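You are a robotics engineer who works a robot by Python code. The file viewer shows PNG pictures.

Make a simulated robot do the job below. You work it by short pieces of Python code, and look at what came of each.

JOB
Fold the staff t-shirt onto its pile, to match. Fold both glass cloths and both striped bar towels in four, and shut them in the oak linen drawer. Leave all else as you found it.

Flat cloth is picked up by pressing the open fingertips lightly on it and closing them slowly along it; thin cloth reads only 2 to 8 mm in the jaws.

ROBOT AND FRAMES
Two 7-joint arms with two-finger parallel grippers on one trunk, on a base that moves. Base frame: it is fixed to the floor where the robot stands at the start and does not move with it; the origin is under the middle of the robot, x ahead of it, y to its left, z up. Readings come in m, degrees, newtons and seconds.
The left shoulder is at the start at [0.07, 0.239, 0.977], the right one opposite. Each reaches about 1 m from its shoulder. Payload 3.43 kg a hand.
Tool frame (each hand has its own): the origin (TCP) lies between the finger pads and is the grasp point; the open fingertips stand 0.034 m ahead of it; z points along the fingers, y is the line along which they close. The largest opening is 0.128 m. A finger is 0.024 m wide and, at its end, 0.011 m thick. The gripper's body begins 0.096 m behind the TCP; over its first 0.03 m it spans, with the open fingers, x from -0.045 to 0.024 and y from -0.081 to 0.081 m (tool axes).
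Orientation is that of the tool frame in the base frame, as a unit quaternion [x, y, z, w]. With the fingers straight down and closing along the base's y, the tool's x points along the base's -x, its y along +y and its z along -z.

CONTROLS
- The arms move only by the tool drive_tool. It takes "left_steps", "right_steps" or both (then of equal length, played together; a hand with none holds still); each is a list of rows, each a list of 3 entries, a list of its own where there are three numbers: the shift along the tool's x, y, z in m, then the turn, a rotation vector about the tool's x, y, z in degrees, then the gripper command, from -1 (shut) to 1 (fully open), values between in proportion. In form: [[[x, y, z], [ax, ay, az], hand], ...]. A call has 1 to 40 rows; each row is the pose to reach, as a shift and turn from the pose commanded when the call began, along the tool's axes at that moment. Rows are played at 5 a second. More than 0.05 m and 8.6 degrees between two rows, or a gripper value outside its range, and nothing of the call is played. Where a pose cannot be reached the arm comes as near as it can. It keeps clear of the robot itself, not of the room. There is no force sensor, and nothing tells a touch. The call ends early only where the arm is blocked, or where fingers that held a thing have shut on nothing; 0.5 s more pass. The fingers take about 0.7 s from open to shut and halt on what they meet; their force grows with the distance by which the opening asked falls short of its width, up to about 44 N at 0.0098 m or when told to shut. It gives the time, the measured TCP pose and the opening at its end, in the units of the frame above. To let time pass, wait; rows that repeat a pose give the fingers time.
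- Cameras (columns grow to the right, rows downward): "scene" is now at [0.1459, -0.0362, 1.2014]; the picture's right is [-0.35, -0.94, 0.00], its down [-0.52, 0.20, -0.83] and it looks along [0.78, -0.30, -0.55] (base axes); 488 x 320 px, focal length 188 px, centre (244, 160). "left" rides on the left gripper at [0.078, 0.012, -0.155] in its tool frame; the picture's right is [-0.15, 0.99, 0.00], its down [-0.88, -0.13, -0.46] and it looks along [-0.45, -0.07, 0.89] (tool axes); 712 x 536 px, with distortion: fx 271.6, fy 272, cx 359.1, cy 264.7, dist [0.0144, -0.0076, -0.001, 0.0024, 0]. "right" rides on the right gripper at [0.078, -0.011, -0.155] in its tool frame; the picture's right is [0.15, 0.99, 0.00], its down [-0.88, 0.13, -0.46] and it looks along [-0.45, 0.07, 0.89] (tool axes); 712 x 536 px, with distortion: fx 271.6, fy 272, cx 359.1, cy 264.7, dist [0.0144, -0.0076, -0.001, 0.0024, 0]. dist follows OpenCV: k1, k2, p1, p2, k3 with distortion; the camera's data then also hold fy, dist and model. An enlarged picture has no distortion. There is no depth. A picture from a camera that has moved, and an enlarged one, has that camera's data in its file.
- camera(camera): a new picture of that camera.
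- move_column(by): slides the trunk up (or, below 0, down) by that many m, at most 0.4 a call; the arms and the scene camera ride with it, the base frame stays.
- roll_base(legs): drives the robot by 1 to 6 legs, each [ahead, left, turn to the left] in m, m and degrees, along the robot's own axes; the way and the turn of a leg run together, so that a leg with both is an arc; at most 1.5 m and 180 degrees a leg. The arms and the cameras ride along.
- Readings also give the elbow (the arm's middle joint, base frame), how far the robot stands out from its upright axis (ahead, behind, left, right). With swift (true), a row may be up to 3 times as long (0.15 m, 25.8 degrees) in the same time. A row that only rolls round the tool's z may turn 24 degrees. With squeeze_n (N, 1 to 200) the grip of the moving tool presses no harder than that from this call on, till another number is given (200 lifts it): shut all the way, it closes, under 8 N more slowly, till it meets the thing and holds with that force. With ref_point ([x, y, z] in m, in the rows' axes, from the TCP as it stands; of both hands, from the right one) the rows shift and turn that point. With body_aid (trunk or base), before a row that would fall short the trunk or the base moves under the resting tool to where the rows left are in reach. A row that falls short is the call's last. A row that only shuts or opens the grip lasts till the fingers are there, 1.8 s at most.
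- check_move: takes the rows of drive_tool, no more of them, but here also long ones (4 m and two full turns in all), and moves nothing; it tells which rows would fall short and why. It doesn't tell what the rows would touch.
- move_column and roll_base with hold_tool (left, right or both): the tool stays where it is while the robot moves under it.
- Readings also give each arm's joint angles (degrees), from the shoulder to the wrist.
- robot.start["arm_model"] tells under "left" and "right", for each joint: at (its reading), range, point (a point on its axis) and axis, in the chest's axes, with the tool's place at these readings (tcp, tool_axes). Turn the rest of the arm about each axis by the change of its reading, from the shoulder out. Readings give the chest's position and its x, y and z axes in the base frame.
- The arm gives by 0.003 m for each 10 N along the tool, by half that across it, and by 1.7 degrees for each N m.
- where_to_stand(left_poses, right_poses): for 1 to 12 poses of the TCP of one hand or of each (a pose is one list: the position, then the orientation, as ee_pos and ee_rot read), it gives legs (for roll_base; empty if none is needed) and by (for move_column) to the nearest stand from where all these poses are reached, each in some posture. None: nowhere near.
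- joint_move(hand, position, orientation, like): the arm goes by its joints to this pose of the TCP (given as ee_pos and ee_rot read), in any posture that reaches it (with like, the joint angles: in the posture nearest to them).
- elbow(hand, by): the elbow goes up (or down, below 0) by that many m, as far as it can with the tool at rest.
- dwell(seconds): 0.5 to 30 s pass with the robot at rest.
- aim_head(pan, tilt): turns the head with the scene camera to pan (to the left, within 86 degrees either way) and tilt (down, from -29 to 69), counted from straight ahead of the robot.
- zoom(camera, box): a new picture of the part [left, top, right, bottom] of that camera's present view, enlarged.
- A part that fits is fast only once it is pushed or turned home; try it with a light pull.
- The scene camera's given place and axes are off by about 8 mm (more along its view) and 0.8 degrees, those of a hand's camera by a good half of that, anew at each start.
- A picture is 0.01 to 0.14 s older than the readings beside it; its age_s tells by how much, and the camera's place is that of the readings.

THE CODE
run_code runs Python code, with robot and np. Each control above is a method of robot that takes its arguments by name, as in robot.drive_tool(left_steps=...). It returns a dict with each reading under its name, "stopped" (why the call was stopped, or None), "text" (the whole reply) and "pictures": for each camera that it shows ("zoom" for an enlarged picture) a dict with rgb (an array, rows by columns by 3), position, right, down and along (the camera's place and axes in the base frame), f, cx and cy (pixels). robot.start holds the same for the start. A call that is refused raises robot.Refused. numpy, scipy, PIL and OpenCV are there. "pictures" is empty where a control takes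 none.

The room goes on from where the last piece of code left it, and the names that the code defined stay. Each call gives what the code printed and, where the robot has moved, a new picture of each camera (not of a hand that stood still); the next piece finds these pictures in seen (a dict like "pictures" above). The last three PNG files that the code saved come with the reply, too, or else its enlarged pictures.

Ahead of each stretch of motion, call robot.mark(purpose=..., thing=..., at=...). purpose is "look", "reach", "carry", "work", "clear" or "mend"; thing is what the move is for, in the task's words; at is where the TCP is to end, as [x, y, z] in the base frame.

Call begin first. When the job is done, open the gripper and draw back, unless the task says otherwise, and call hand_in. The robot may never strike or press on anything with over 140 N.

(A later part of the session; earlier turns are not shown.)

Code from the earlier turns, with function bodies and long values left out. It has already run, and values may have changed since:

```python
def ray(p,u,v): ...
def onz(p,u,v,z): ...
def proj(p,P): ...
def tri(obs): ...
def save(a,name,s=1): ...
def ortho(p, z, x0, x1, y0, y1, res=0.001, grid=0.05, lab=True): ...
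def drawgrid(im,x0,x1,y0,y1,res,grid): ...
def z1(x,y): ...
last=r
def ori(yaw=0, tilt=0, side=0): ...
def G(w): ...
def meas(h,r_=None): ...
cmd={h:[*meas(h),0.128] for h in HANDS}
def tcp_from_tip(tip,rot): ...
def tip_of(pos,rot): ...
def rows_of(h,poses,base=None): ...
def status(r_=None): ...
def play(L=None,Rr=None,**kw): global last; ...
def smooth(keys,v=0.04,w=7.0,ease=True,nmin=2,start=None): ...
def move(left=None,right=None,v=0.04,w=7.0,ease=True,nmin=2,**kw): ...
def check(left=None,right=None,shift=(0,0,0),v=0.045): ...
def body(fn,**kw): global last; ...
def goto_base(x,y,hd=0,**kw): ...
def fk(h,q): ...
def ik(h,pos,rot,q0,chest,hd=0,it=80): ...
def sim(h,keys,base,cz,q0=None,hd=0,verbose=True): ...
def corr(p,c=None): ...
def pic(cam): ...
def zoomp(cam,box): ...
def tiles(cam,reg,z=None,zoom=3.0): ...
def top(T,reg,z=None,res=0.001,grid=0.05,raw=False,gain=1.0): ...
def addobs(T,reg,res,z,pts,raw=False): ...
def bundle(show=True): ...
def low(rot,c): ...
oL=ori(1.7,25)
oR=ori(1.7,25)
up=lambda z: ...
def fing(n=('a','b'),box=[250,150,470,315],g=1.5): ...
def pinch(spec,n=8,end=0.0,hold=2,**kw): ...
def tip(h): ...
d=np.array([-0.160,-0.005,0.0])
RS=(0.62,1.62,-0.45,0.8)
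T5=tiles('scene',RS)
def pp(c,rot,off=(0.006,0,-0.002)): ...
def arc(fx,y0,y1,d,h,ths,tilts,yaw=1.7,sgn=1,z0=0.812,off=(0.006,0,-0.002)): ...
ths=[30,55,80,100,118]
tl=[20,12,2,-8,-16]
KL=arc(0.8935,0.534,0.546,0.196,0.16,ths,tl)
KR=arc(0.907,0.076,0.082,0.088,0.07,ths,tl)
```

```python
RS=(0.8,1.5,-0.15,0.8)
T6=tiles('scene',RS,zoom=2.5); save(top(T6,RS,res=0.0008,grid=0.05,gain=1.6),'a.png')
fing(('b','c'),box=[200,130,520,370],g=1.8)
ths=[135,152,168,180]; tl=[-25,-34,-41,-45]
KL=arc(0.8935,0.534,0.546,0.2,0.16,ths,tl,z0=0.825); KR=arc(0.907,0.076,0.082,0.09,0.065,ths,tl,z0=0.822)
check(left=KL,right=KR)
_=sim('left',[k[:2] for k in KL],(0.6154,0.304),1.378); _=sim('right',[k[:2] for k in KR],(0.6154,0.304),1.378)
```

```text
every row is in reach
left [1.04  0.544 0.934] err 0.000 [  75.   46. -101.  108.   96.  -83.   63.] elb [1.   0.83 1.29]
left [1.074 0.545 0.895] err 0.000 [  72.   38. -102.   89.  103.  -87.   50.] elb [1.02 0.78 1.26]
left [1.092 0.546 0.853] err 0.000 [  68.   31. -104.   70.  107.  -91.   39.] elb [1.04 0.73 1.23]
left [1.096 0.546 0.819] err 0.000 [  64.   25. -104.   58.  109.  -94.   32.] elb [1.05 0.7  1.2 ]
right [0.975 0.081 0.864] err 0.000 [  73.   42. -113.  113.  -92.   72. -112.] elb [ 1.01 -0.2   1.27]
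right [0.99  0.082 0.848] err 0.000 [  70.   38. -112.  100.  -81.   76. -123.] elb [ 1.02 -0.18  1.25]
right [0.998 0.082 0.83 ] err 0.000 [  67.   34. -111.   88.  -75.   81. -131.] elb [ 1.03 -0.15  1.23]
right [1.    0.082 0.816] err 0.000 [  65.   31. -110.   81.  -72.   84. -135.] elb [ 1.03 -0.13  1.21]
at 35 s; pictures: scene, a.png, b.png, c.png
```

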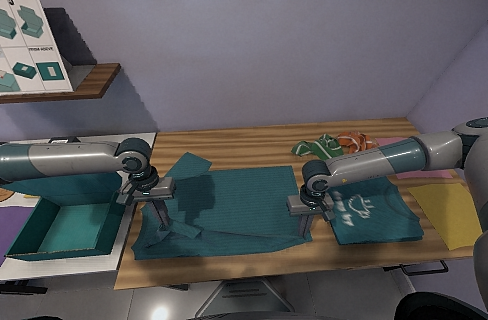

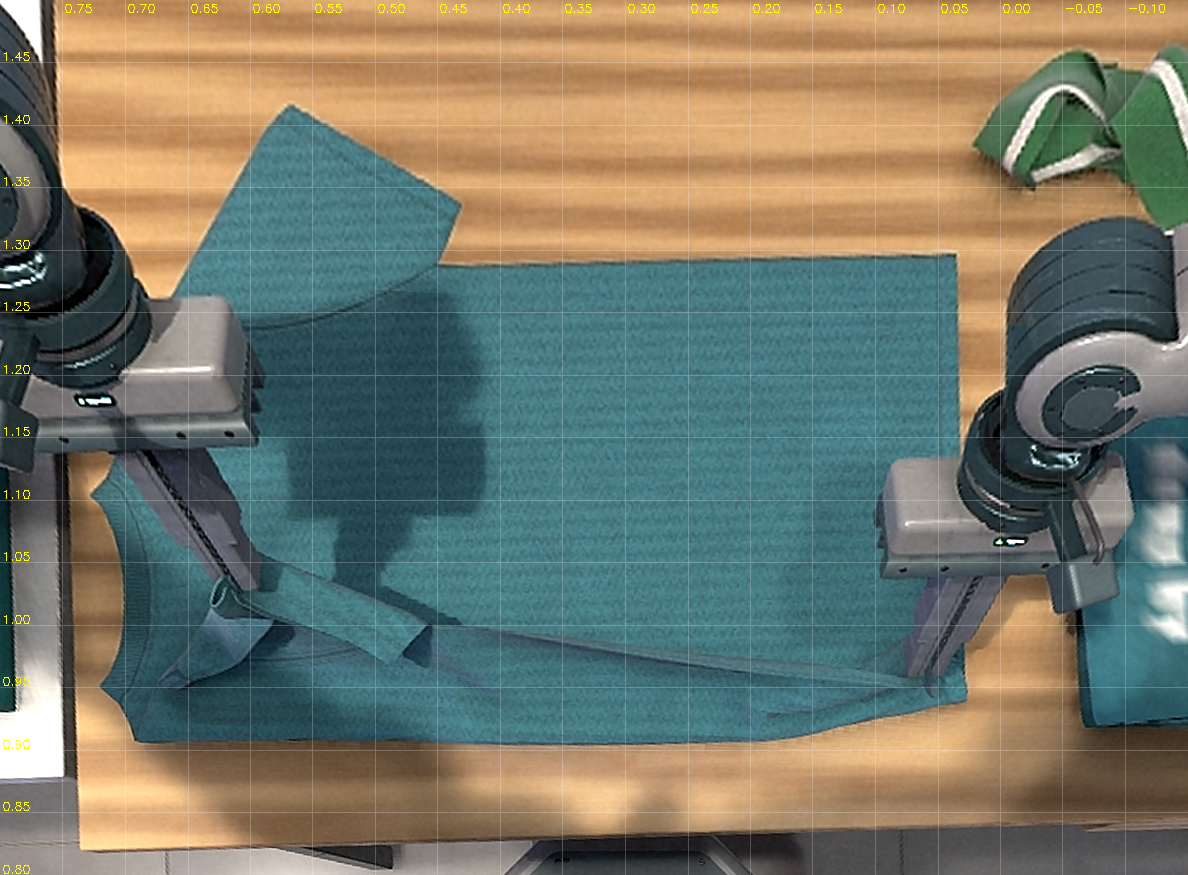

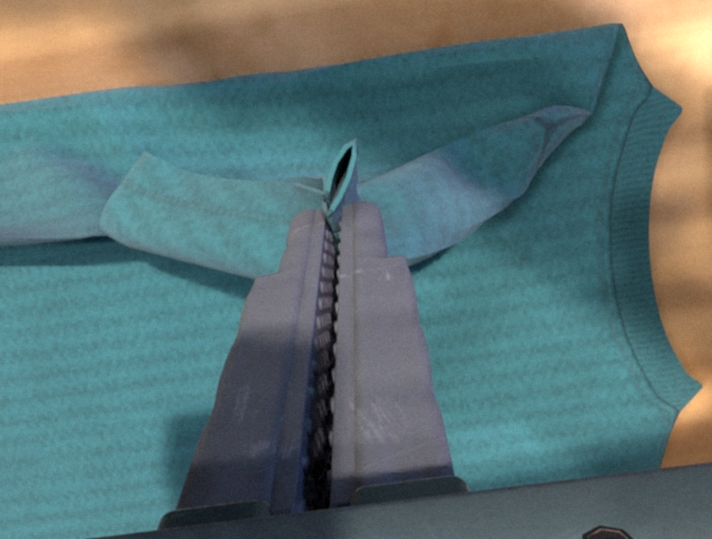

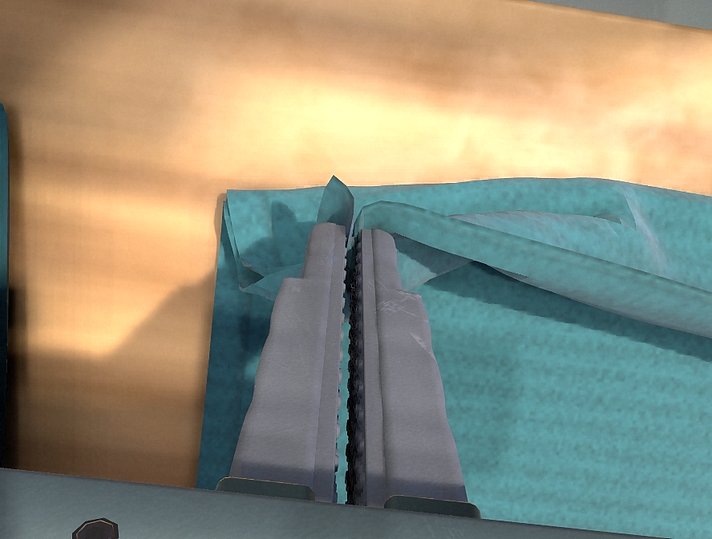

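```python
ths=[135,152,168,180]; tl=[-28,-39,-47,-52]
KL=arc(0.895,0.534,0.546,0.2,0.15,ths,tl,z0=0.828); KR=arc(0.907,0.076,0.080,0.095,0.05,ths,tl,z0=0.826)
t=check(left=KL,right=KR)
if 'every row' in t:
    move(left=KL,right=KR,v=0.03)
    status()
    T6=tiles('scene',RS,zoom=2.5); save(top(T6,RS,res=0.0008,grid=0.05,gain=1.4),'a.png')
    fing(('b','c'),box=[200,130,520,370],g=1.5)
```

```text
every row is in reach
left tip [1.0971 0.5465 0.8248] meas-cmd mm [-0.1  0.4  2.9] rot err 0.3 w 0.0032 J [62.0, 21.2, -100.8, 46.8, 108.7, -102.8, 26.9] elb [1.045, 0.665, 1.181]
right tip [1.0033 0.0811 0.823 ] meas-cmd mm [-1.   1.   3.2] rot err 0.6 w 0.0034 J [64.8, 28.1, -111.0, 74.3, -67.0, 89.7, -139.3] elb [1.035, -0.114, 1.202]
t 37.0 base [0.6153, 0.3039, 0.2] chest [0.6209, 0.3003, 1.3787] stopped None
at 37 s; pictures: scene, right, left, a.png, b.png, c.png
```

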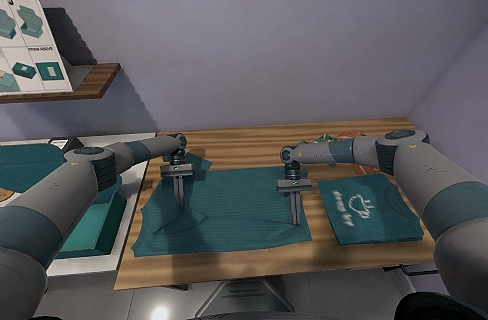

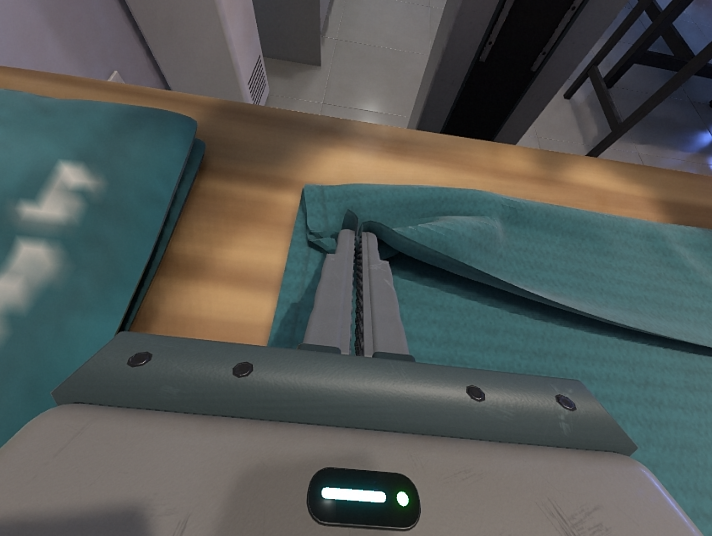

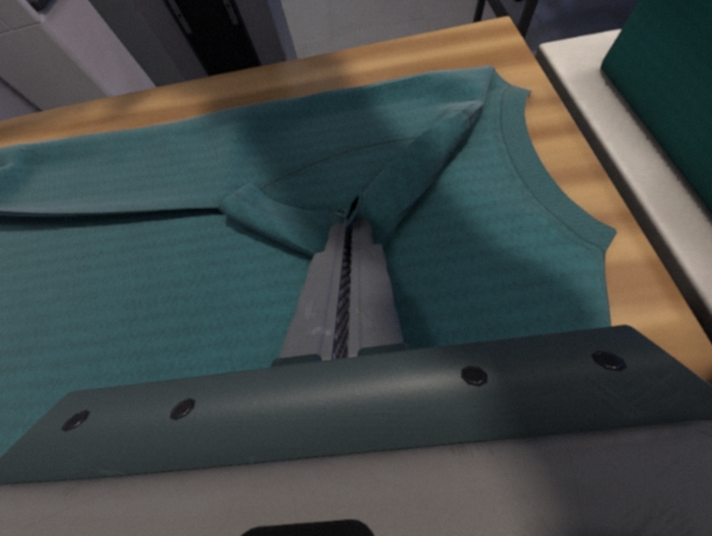

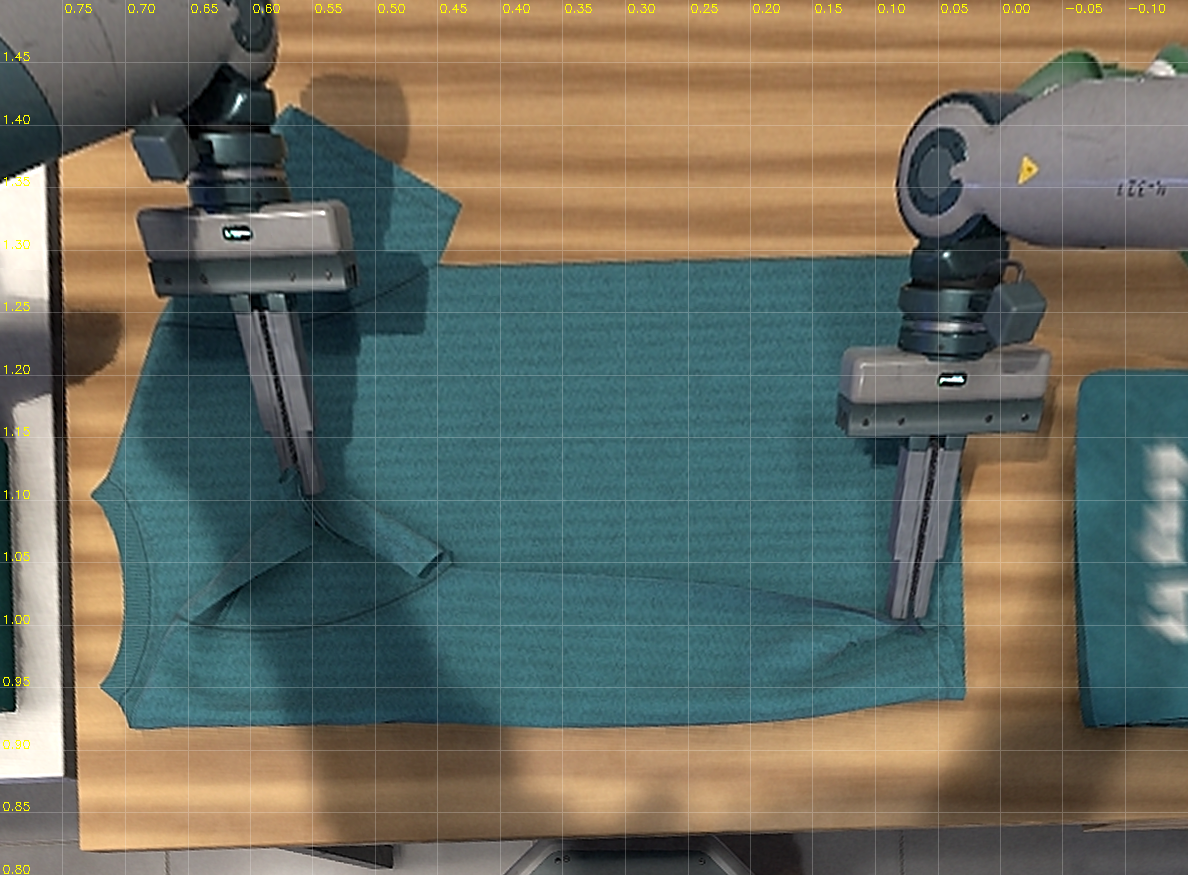

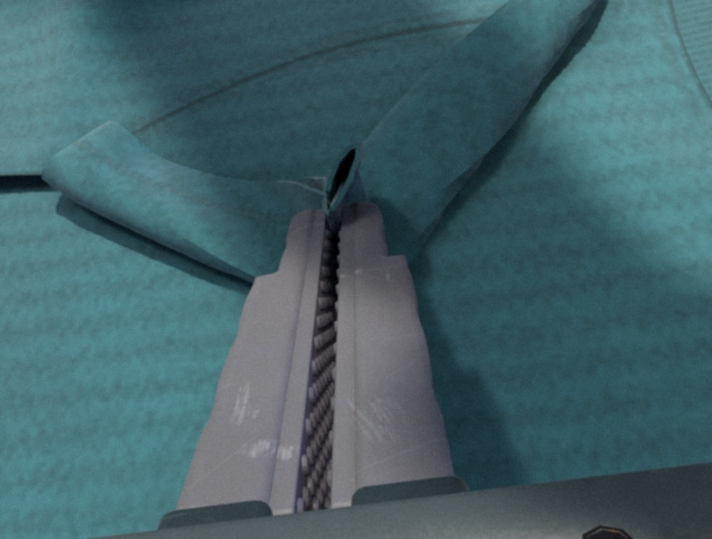

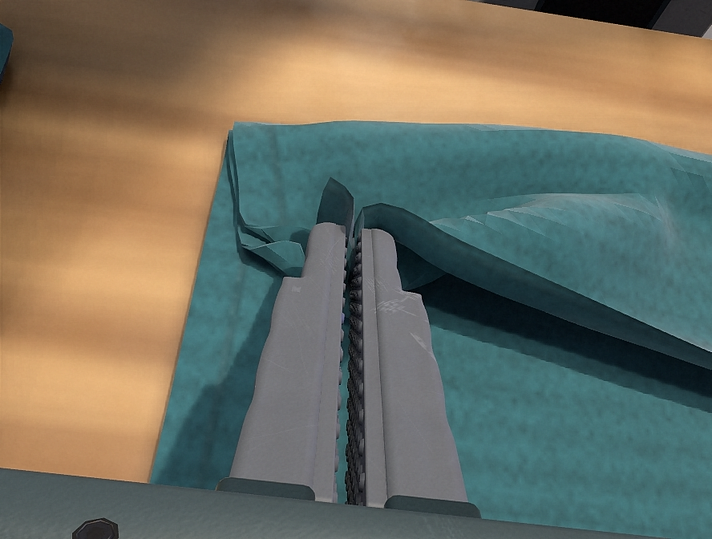

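```python
o=ori(1.7,-50)
def K(pts,o,w=0): return [(pp(p,o),o,w) for p in pts]
KL=K([(1.02,0.544,0.885),(0.92,0.54,0.955),(0.845,0.538,0.945)],o); KR=K([(0.965,0.079,0.85),(0.915,0.078,0.862),(0.868,0.077,0.848)],o)
t=check(left=KL,right=KR)
if 'every row' in t:
    robot.mark(purpose='mend',thing='the staff t-shirt: roll the near fold out to the width of the pile',at=[0.87,0.538,0.965])
    move(left=KL,right=KR,v=0.03)
    status()
    RS=(0.78,1.45,-0.15,0.8)
    save(top(tiles('scene',RS,zoom=2.5),RS,res=0.0008,grid=0.05,gain=1.4),'a.png')
```

```text
every row is in reach
left tip [0.8468 0.5384 0.9401] meas-cmd mm [-0.6  0.3  1. ] rot err 0.3 w 0.0032 J [64.6, 49.3, -103.7, 119.5, 106.4, -85.6, 69.1] elb [0.956, 0.844, 1.242]
right tip [0.8696 0.0779 0.8442] meas-cmd mm [-0.9  0.8  2.2] rot err 0.3 w 0.0034 J [64.9, 38.5, -115.8, 104.0, -74.3, 77.2, -121.9] elb [0.999, -0.183, 1.216]
t 39.9 base [0.6153, 0.3039, 0.2] chest [0.62, 0.3005, 1.3785] stopped None
at 40 s; pictures: scene, right, left, a.png
```

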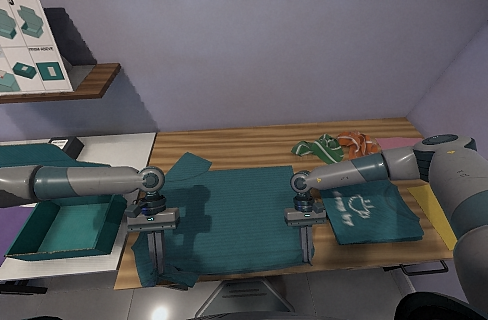

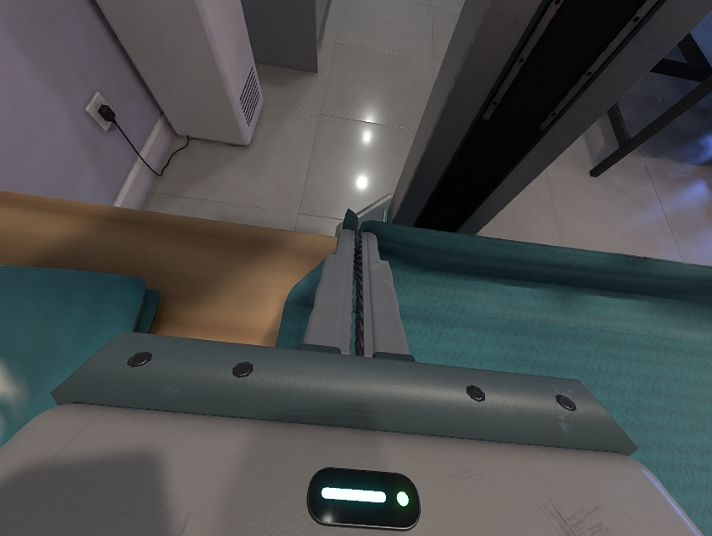

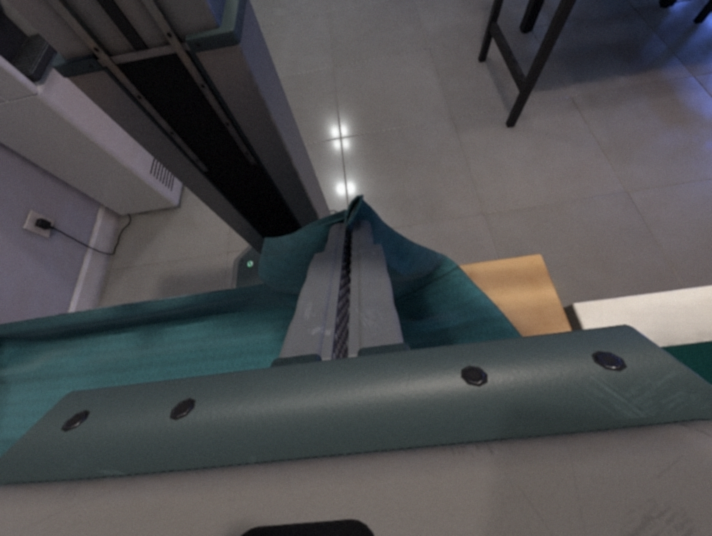

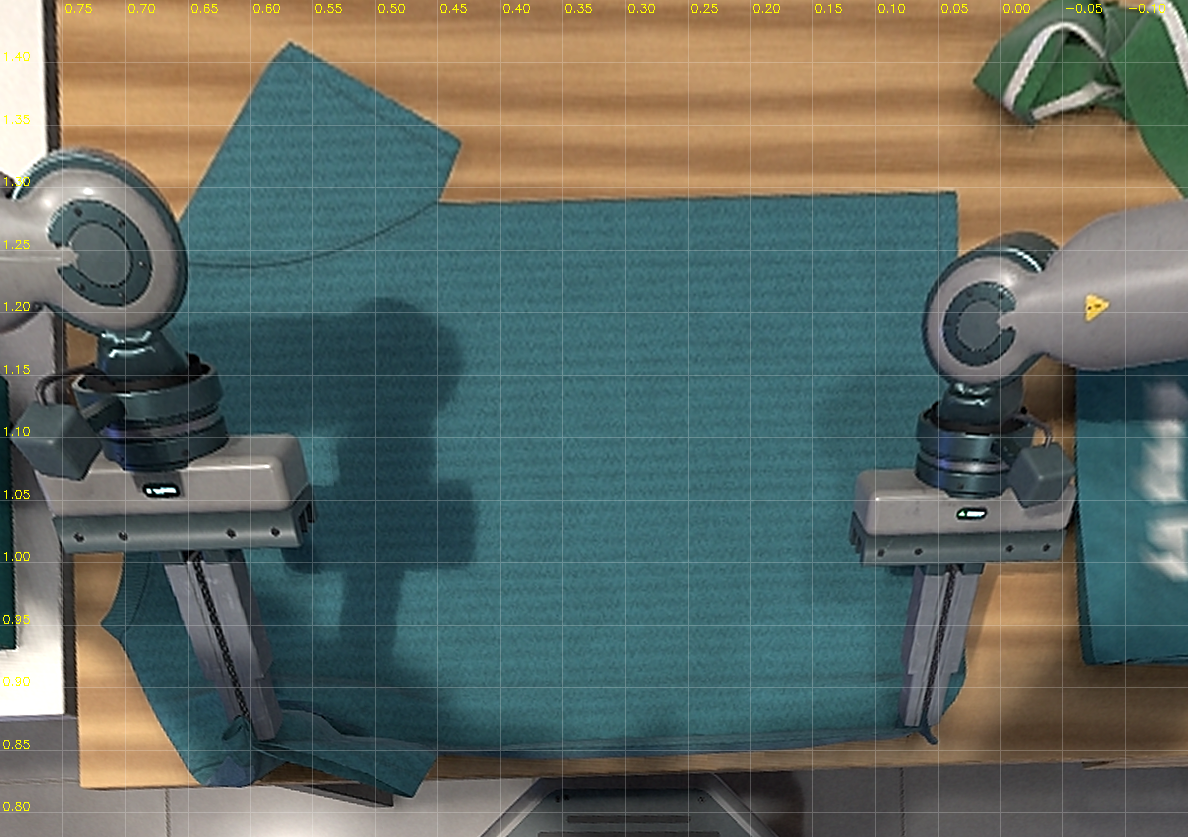

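```python
KL=K([(0.895,0.539,0.952),(0.97,0.542,0.897),(1.04,0.545,0.845)],o); KR=K([(0.905,0.078,0.850),(0.935,0.079,0.838),(0.962,0.080,0.828)],o)
robot.mark(purpose='work',thing='the staff t-shirt: lay the near side down',at=[1.066,0.545,0.862])
move(left=KL,right=KR,v=0.025)
status()
save(top(tiles('scene',RS,zoom=2.5),RS,res=0.0008,grid=0.05,gain=1.4),'a.png')
fing(('b','c'),box=[200,130,520,370],g=1.5)
```

```text
left tip [1.0416 0.5458 0.841 ] meas-cmd mm [-0.8  0.7  1.9] rot err 0.3 w 0.0032 J [63.3, 31.0, -102.1, 70.3, 109.2, -95.9, 39.5] elb [1.024, 0.733, 1.2]
right tip [0.9627 0.0808 0.8246] meas-cmd mm [-1.8  0.7  2.6] rot err 0.4 w 0.0034 J [64.8, 32.2, -112.1, 85.2, -69.6, 84.6, -133.4] elb [1.022, -0.142, 1.207]
t 43.3 base [0.6153, 0.3038, 0.2] chest [0.6207, 0.3004, 1.3787] stopped None
at 43 s; pictures: scene, right, left, a.png, b.png, c.png
```

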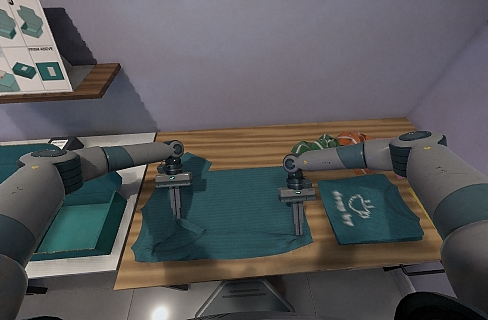

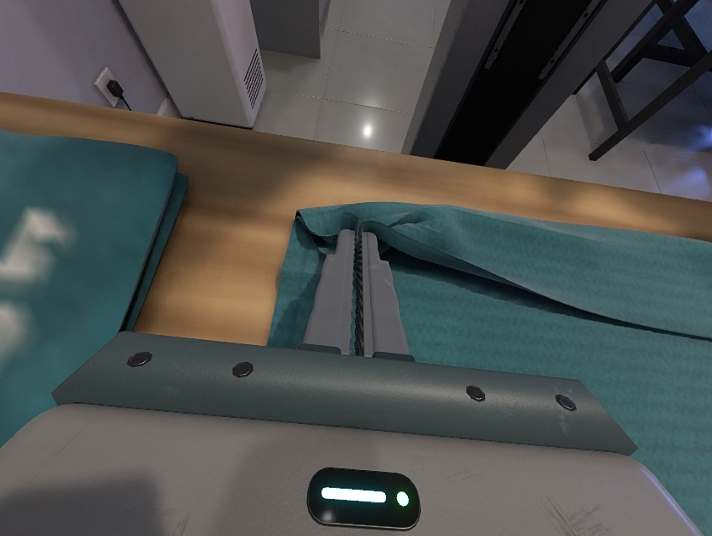

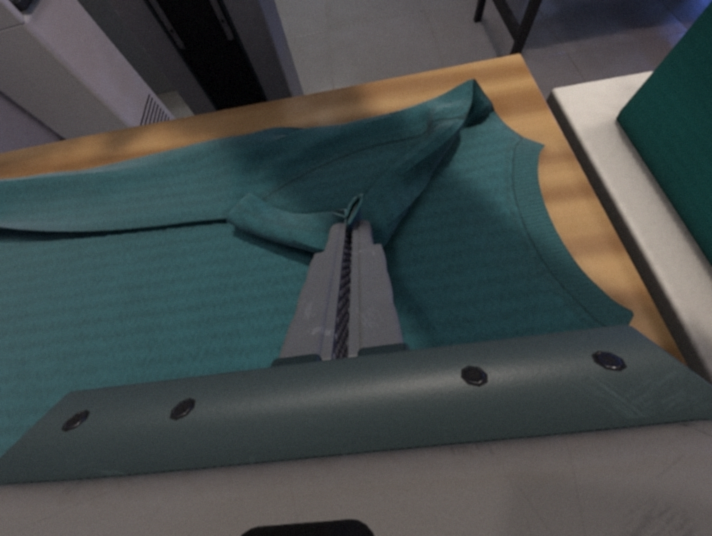

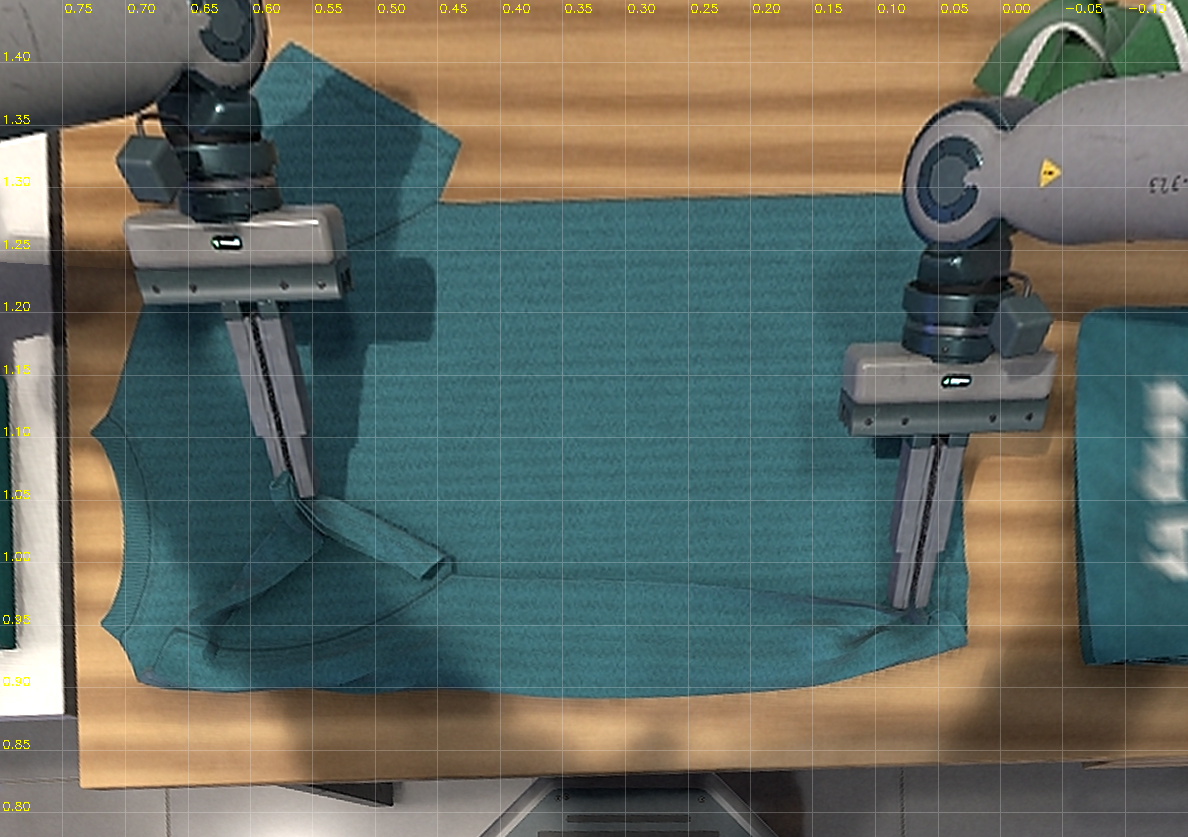

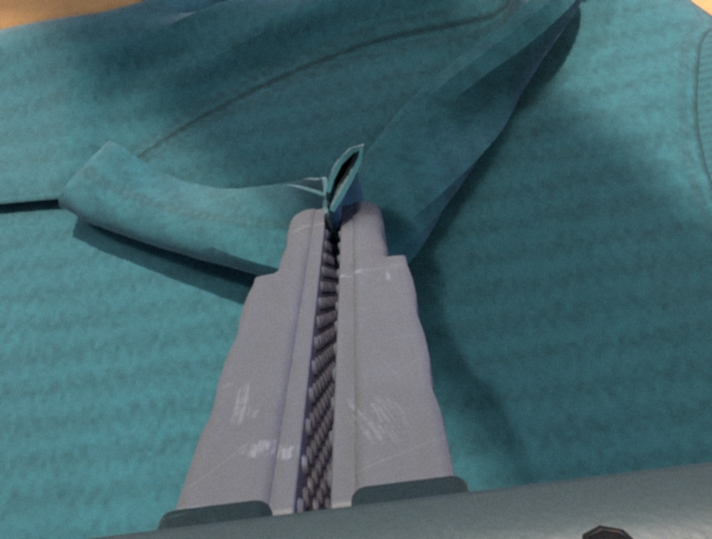

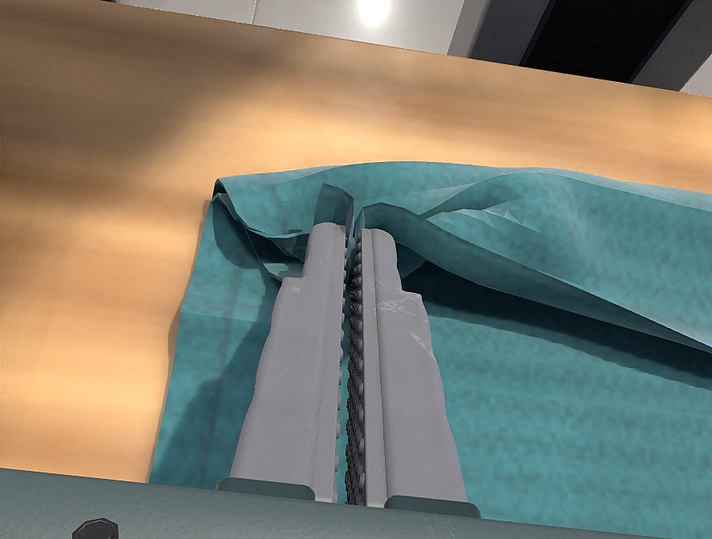

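```python
o2=ori(1.7,-15)
KL=K([(1.064,0.546,0.838)],o); KR=K([(0.988,0.080,0.828)],o)
move(left=KL,right=KR,v=0.015)
robot.mark(purpose='clear',thing='the staff t-shirt: let go of the near side',at=[1.22,0.56,0.96])
P={}
for h,s in (('left',(0.016,0,0.0)),('right',(0.014,-0.018,0.0))):
    p,q,w=cmd[h]; P[h]=[(p+np.array(s)*f,q,0.04*f) for f in (0.3,0.65,1,1)]
play(P['left'],P['right'])
move(left=[(tip('left')+[0.035,0,0.035],ori(1.7,-42),0.04),((1.22,0.56,0.93),o2,0.04)],right=[(tip('right')+[0.035,0,0.035],ori(1.7,-42),0.04),((1.16,0.07,0.92),o2,0.04)])
status()
save(top(tiles('scene',RS,zoom=2.5),RS,res=0.0008,grid=0.05,gain=1.4),'a.png')
```

```text
left tip [1.2195 0.5603 0.9332] meas-cmd mm [-0.7  0.2  3.3] rot err 0.3 w 0.0402 J [78.4, 36.9, -99.2, 81.6, 93.6, -82.7, 45.8] elb [1.038, 0.771, 1.301]
right tip [1.1577 0.0706 0.9222] meas-cmd mm [-2.4  0.4  2.3] rot err 0.4 w 0.0405 J [82.1, 38.1, -108.5, 94.8, -85.9, 75.4, -126.1] elb [1.037, -0.179, 1.32]
t 48.8 base [0.6153, 0.3038, 0.2] chest [0.6213, 0.3003, 1.3787] stopped None
at 49 s; pictures: scene, right, left, a.png
```

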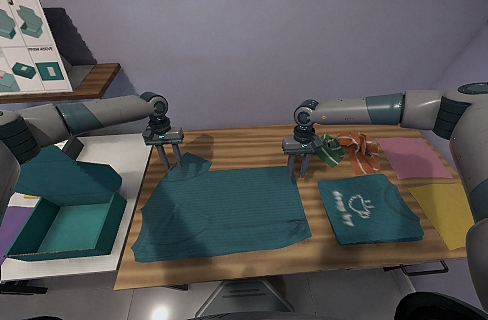

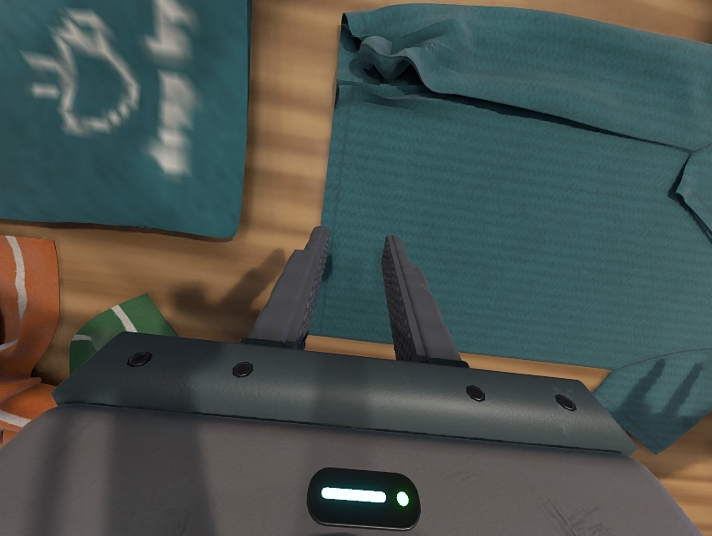

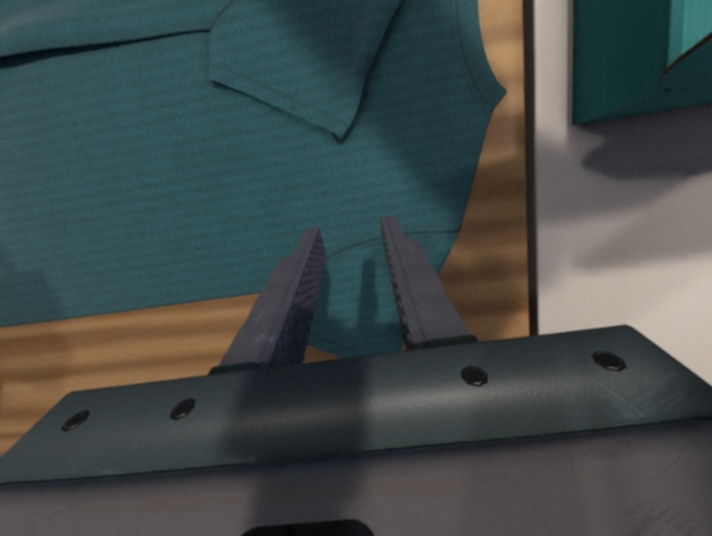

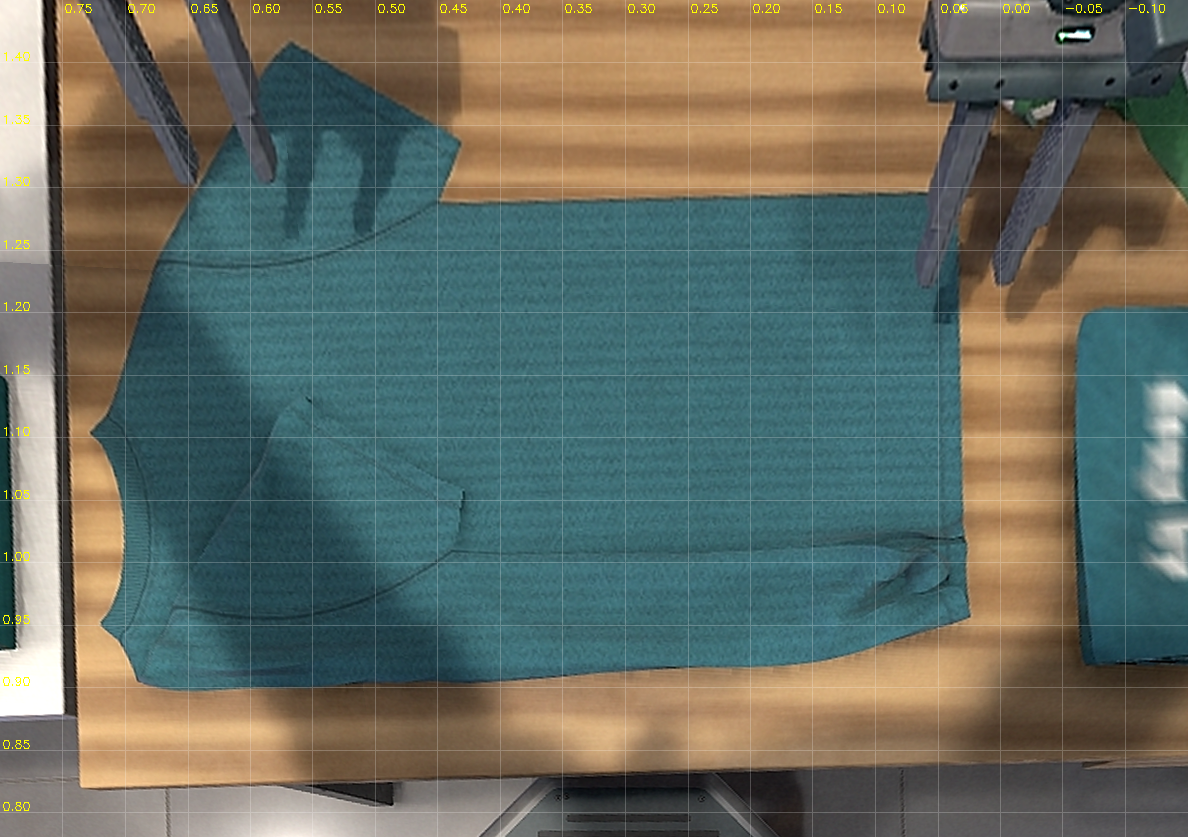

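```python
save(np.clip(zoomp('right',[320,0,500,135])['rgb']*1.8,0,255),'a.png',1.5)
save(np.clip(zoomp('scene',[262,205,332,255])['rgb']*1.8,0,255),'b.png',2)
for tl,tr in ((0,-10),(-5,-20),(5,-15)):
    print(tl,tr); check(left=[(low(ori(1.7,tl),(1.385,0.565,0.80)),ori(1.7,tl),0.04)],right=[(low(ori(1.7,tr),(1.285,0.068,0.80)),ori(1.7,tr),0.04)])
check(left=[((1.38,0.565,0.82),ori(1.7,5),0),((1.17,0.56,0.96),ori(1.7,20),0),((1.01,0.555,0.85),ori(1.7,40),0)],right=[((1.285,0.07,0.82),ori(1.7,-10),0),((1.19,0.07,0.87),ori(1.7,20),0),((1.11,0.07,0.84),ori(1.7,40),0)])
```

```text
0 -10
every row is in reach
-5 -20
left hand would fall short: row 1 (row 1: the arm is stretched; short by 0.007 m and 0.0 degrees; the last pose is in reach with the trunk moved by -0.05 m; with body_aid the robot looks for a place from which the rows are in reach)
5 -15
every row is in reach
right hand would fall short: row 3 (row 3: joint 5 at its end (1 is at the shoulder); short by 0.043 m and 9.0 degrees; another posture of the arm reaches the last pose; with body_aid the robot looks for a place from which the rows are in reach)
at 49 s; pictures: scene, a.png, b.png
```

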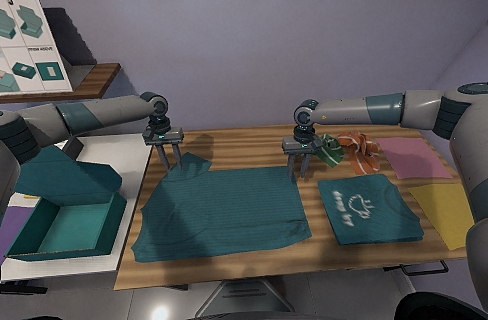

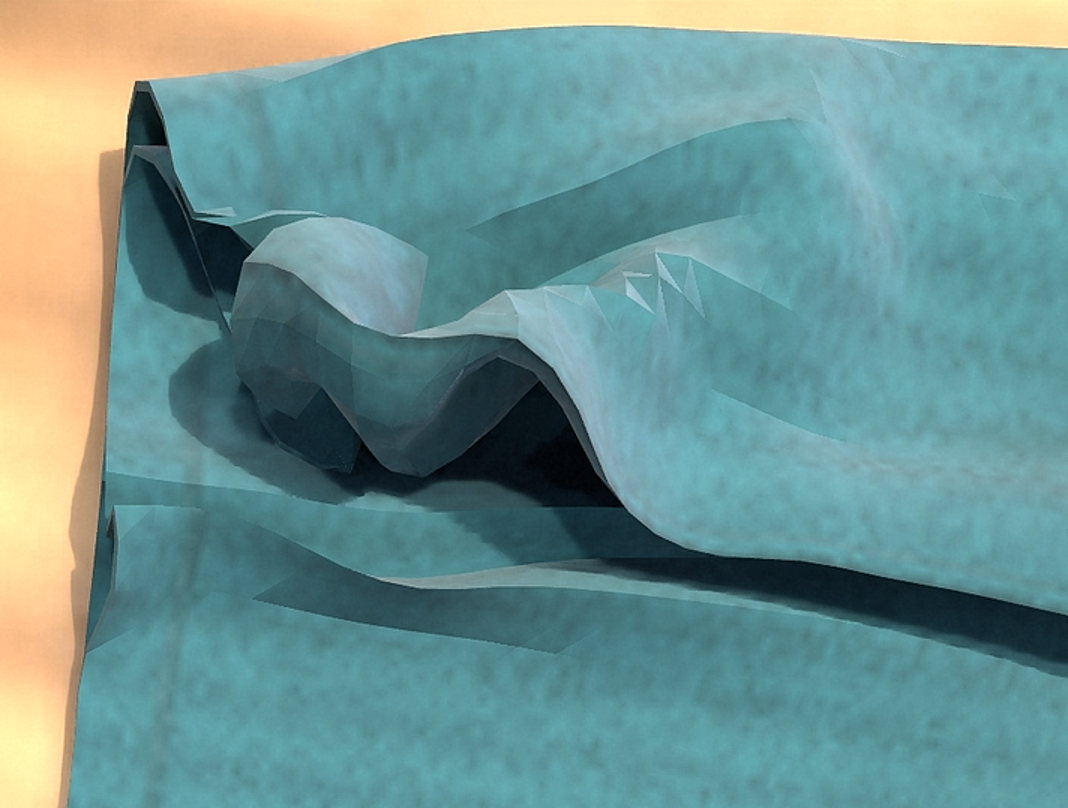

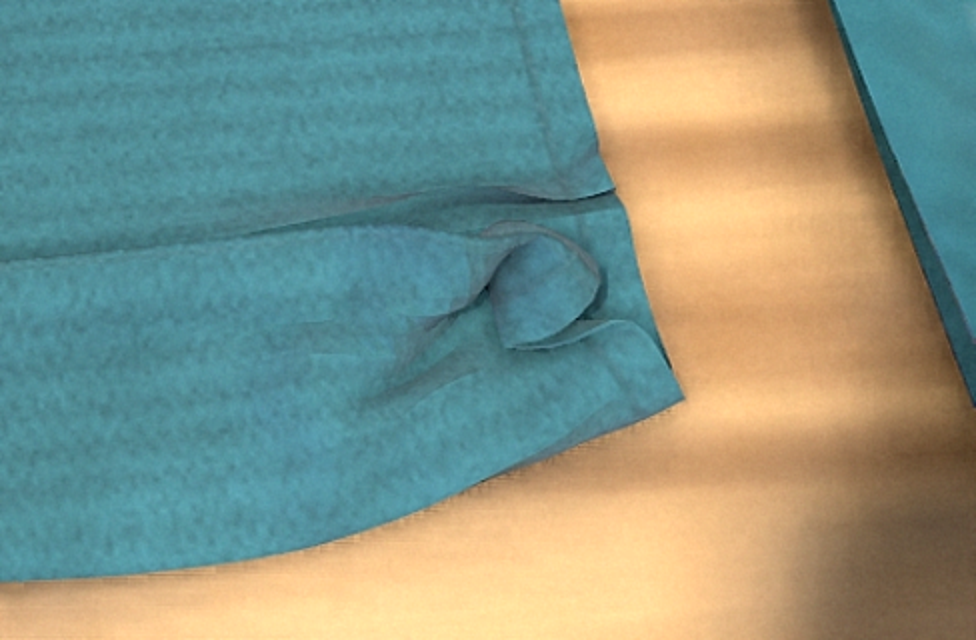

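```python
def yaw_for(b,near=0):
    """yaw that puts the closing line along b, the one nearest to near"""
    a=np.degrees(np.arctan2(b[1],b[0]))-90
    return min((a+180*k for k in range(-3,4)),key=lambda x:abs(x-near))
def unit(v): v=np.array(v,float); return v/np.linalg.norm(v)
def touch(spec,w,zc=0.8028,press=0.002,via=None,v=0.04,h0=0.02):
    """spec {hand:(xy,rot)}: over the spot, then gently down with a light press"""
    keys={}
    for h,(xy,q) in spec.items():
        z=zc[h] if isinstance(zc,dict) else zc; ww=w[h] if isinstance(w,dict) else w
        keys[h]=(via[h] if via else [])+[(low(q,[xy[0],xy[1],z+h0+0.03]),q,ww),(low(q,[xy[0],xy[1],z+0.008]),q,ww)]
    if not move(v=v,**keys): return False
    keys={}
    for h,(xy,q) in spec.items():
        z=zc[h] if isinstance(zc,dict) else zc; ww=w[h] if isinstance(w,dict) else w
        e=meas(h)[0]-cmd[h][0]; e0[h]=e
        keys[h]=[(low(q,[xy[0],xy[1],z-press])-e,q,ww)]
    ok=move(v=0.006,ease=False,nmin=2,**keys)
    for h in spec: print(h,'give mm %.1f'%(1000*(meas(h)[0]-cmd[h][0]-e0[h])[2]),'tip',tip_of(*meas(h)),'w',last[h+'_gripper_width'])
    return ok
e0={}
bL=unit([-0.971,-0.238,0]); bR=unit([-0.727,0.686,0])
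oL=ori(yaw_for(bL,-76)); oR=ori(yaw_for(bR,45))
cL=np.array([1.415,0.568,0])+0.025*bL; cR=np.array([1.297,0.036,0])+0.024*bR
t=check(left=[(cL+up(0.85),oL,0.03),(cL+up(0.80),oL,0.03),((1.175,0.555,1.0),oL,0),((1.0,0.55,0.84),oL,0)],right=[(cR+up(0.85),oR,0.03),(cR+up(0.80),oR,0.03),((1.19,0.06,0.88),oR,0),((1.12,0.06,0.83),oR,0)])
if 'every row' in t:
    robot.mark(purpose='reach',thing='the staff t-shirt: far sleeve and far hem corner',at=[1.391,0.562,0.835])
    touch({'left':(cL,oL),'right':(cR,oR)},0.03)
    status(); fing()
```

```text
right hand would fall short: row 1, 2, 3 (row 1: joint 7 at its end (1 is at the shoulder); short by 0.015 m and 5.0 degrees; another posture of the arm reaches the last pose; with body_aid the robot looks for a place from which the rows are in reach)
at 49 s; pictures: scene
```

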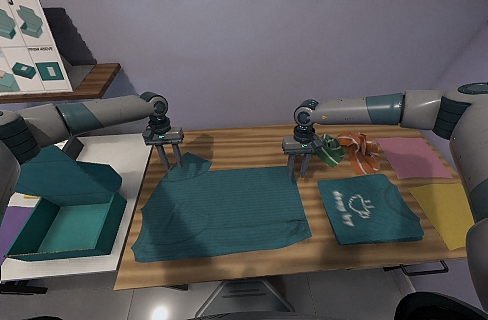

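```python
oR=ori(-130)
t=check(left=[(cL+up(0.85),oL,0.03),(cL+up(0.80),oL,0.03),((1.175,0.555,1.0),oL,0),((1.0,0.55,0.84),oL,0)],right=[(cR+up(0.85),oR,0.03),(cR+up(0.80),oR,0.03),((1.19,0.06,0.88),oR,0),((1.12,0.06,0.83),oR,0)])
if 'every row' in t:
    robot.mark(purpose='reach',thing='the staff t-shirt: far sleeve and far hem corner',at=[1.391,0.562,0.835])
    touch({'left':(cL,oL),'right':(cR,oR)},0.03)
    status(); fing()
```

```text
every row is in reach
left give mm 1.9 tip [1.3914 0.5611 0.8027] w 0.0281
right give mm 1.8 tip [1.2796 0.0534 0.8026] w 0.0286
left tip [1.3914 0.5611 0.8027] meas-cmd mm [ 0.8 -0.2  6.1] rot err 0.2 w 0.0281 J [67.0, 11.0, -92.1, 21.4, 87.5, -66.2, -65.1] elb [1.077, 0.59, 1.211]
right tip [1.2796 0.0534 0.8026] meas-cmd mm [-0.4  0.6  5.7] rot err 0.3 w 0.0286 J [73.5, 29.9, -111.1, 70.9, -95.2, 57.5, -4.5] elb [1.052, -0.126, 1.257]
t 55.7 base [0.6153, 0.3038, 0.2] chest [0.6205, 0.2997, 1.3779] stopped None
at 56 s; pictures: scene, right, left, a.png, b.png
```

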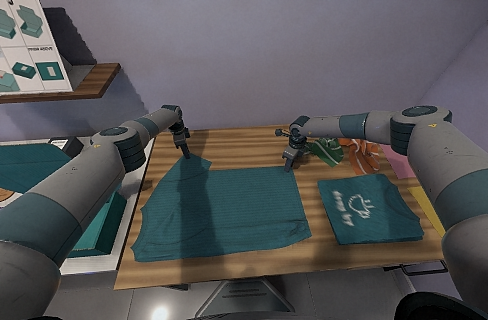

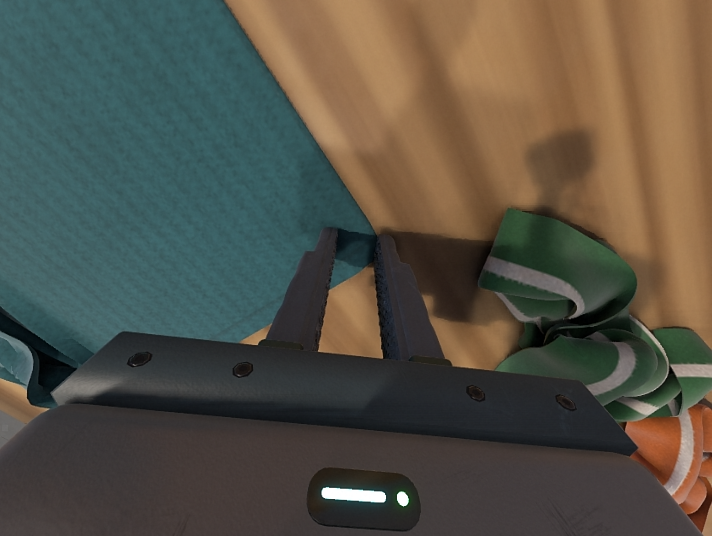

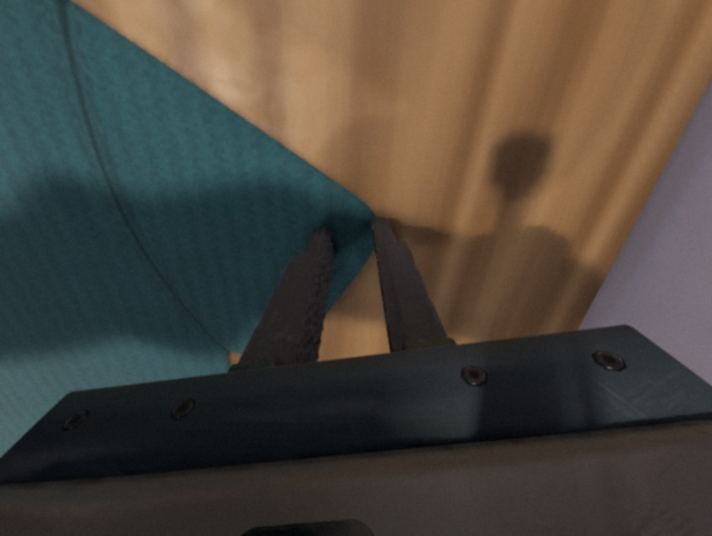

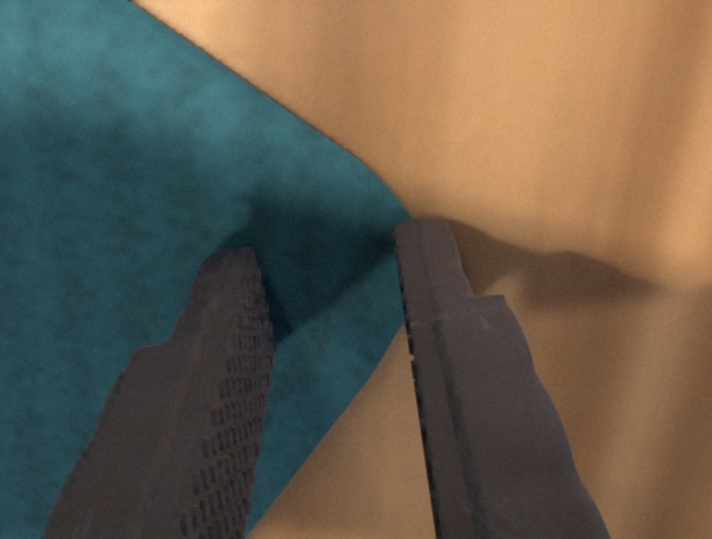

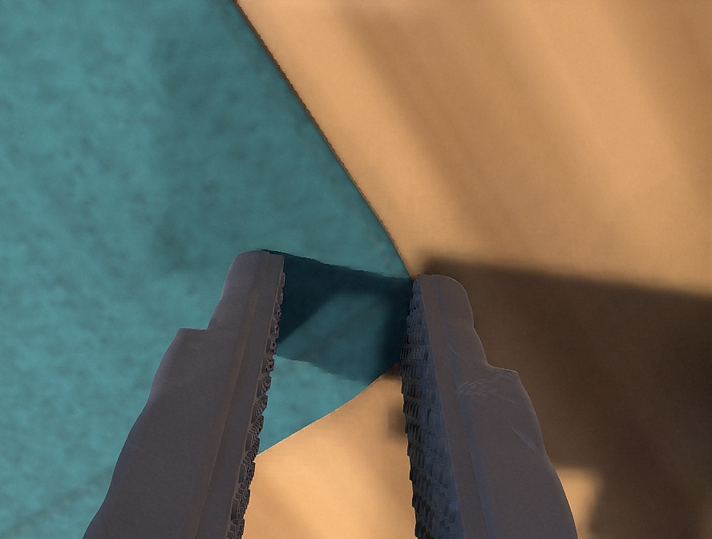

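```python
robot.mark(purpose='work',thing='the staff t-shirt: fold the far side in',at=[1.0,0.553,0.87])
pinch({'left':0.012*bL,'right':0.012*bR},n=6)
print(last['left_gripper_width'],last['right_gripper_width'])
move(left=[((1.355,0.558,0.835),oL,0)],right=[((1.258,0.062,0.82),oR,0)],v=0.015)
status(); fing()
```

```text
0.0017 0.0
left tip [1.3542 0.5582 0.8393] meas-cmd mm [-0.9  0.2  4.3] rot err 0.2 w 0.0017 J [71.4, 24.6, -98.3, 53.3, 85.2, -66.8, -45.5] elb [1.065, 0.689, 1.246]
right tip [1.2574 0.0622 0.8236] meas-cmd mm [-0.7  0.   3.6] rot err 0.5 w 0.0 J [75.6, 32.6, -111.7, 79.6, -98.1, 58.6, 2.0] elb [1.048, -0.144, 1.274]
t 60.1 base [0.6153, 0.3038, 0.2] chest [0.6218, 0.3001, 1.3785] stopped None
at 60 s; pictures: scene, right, left, a.png, b.png
```

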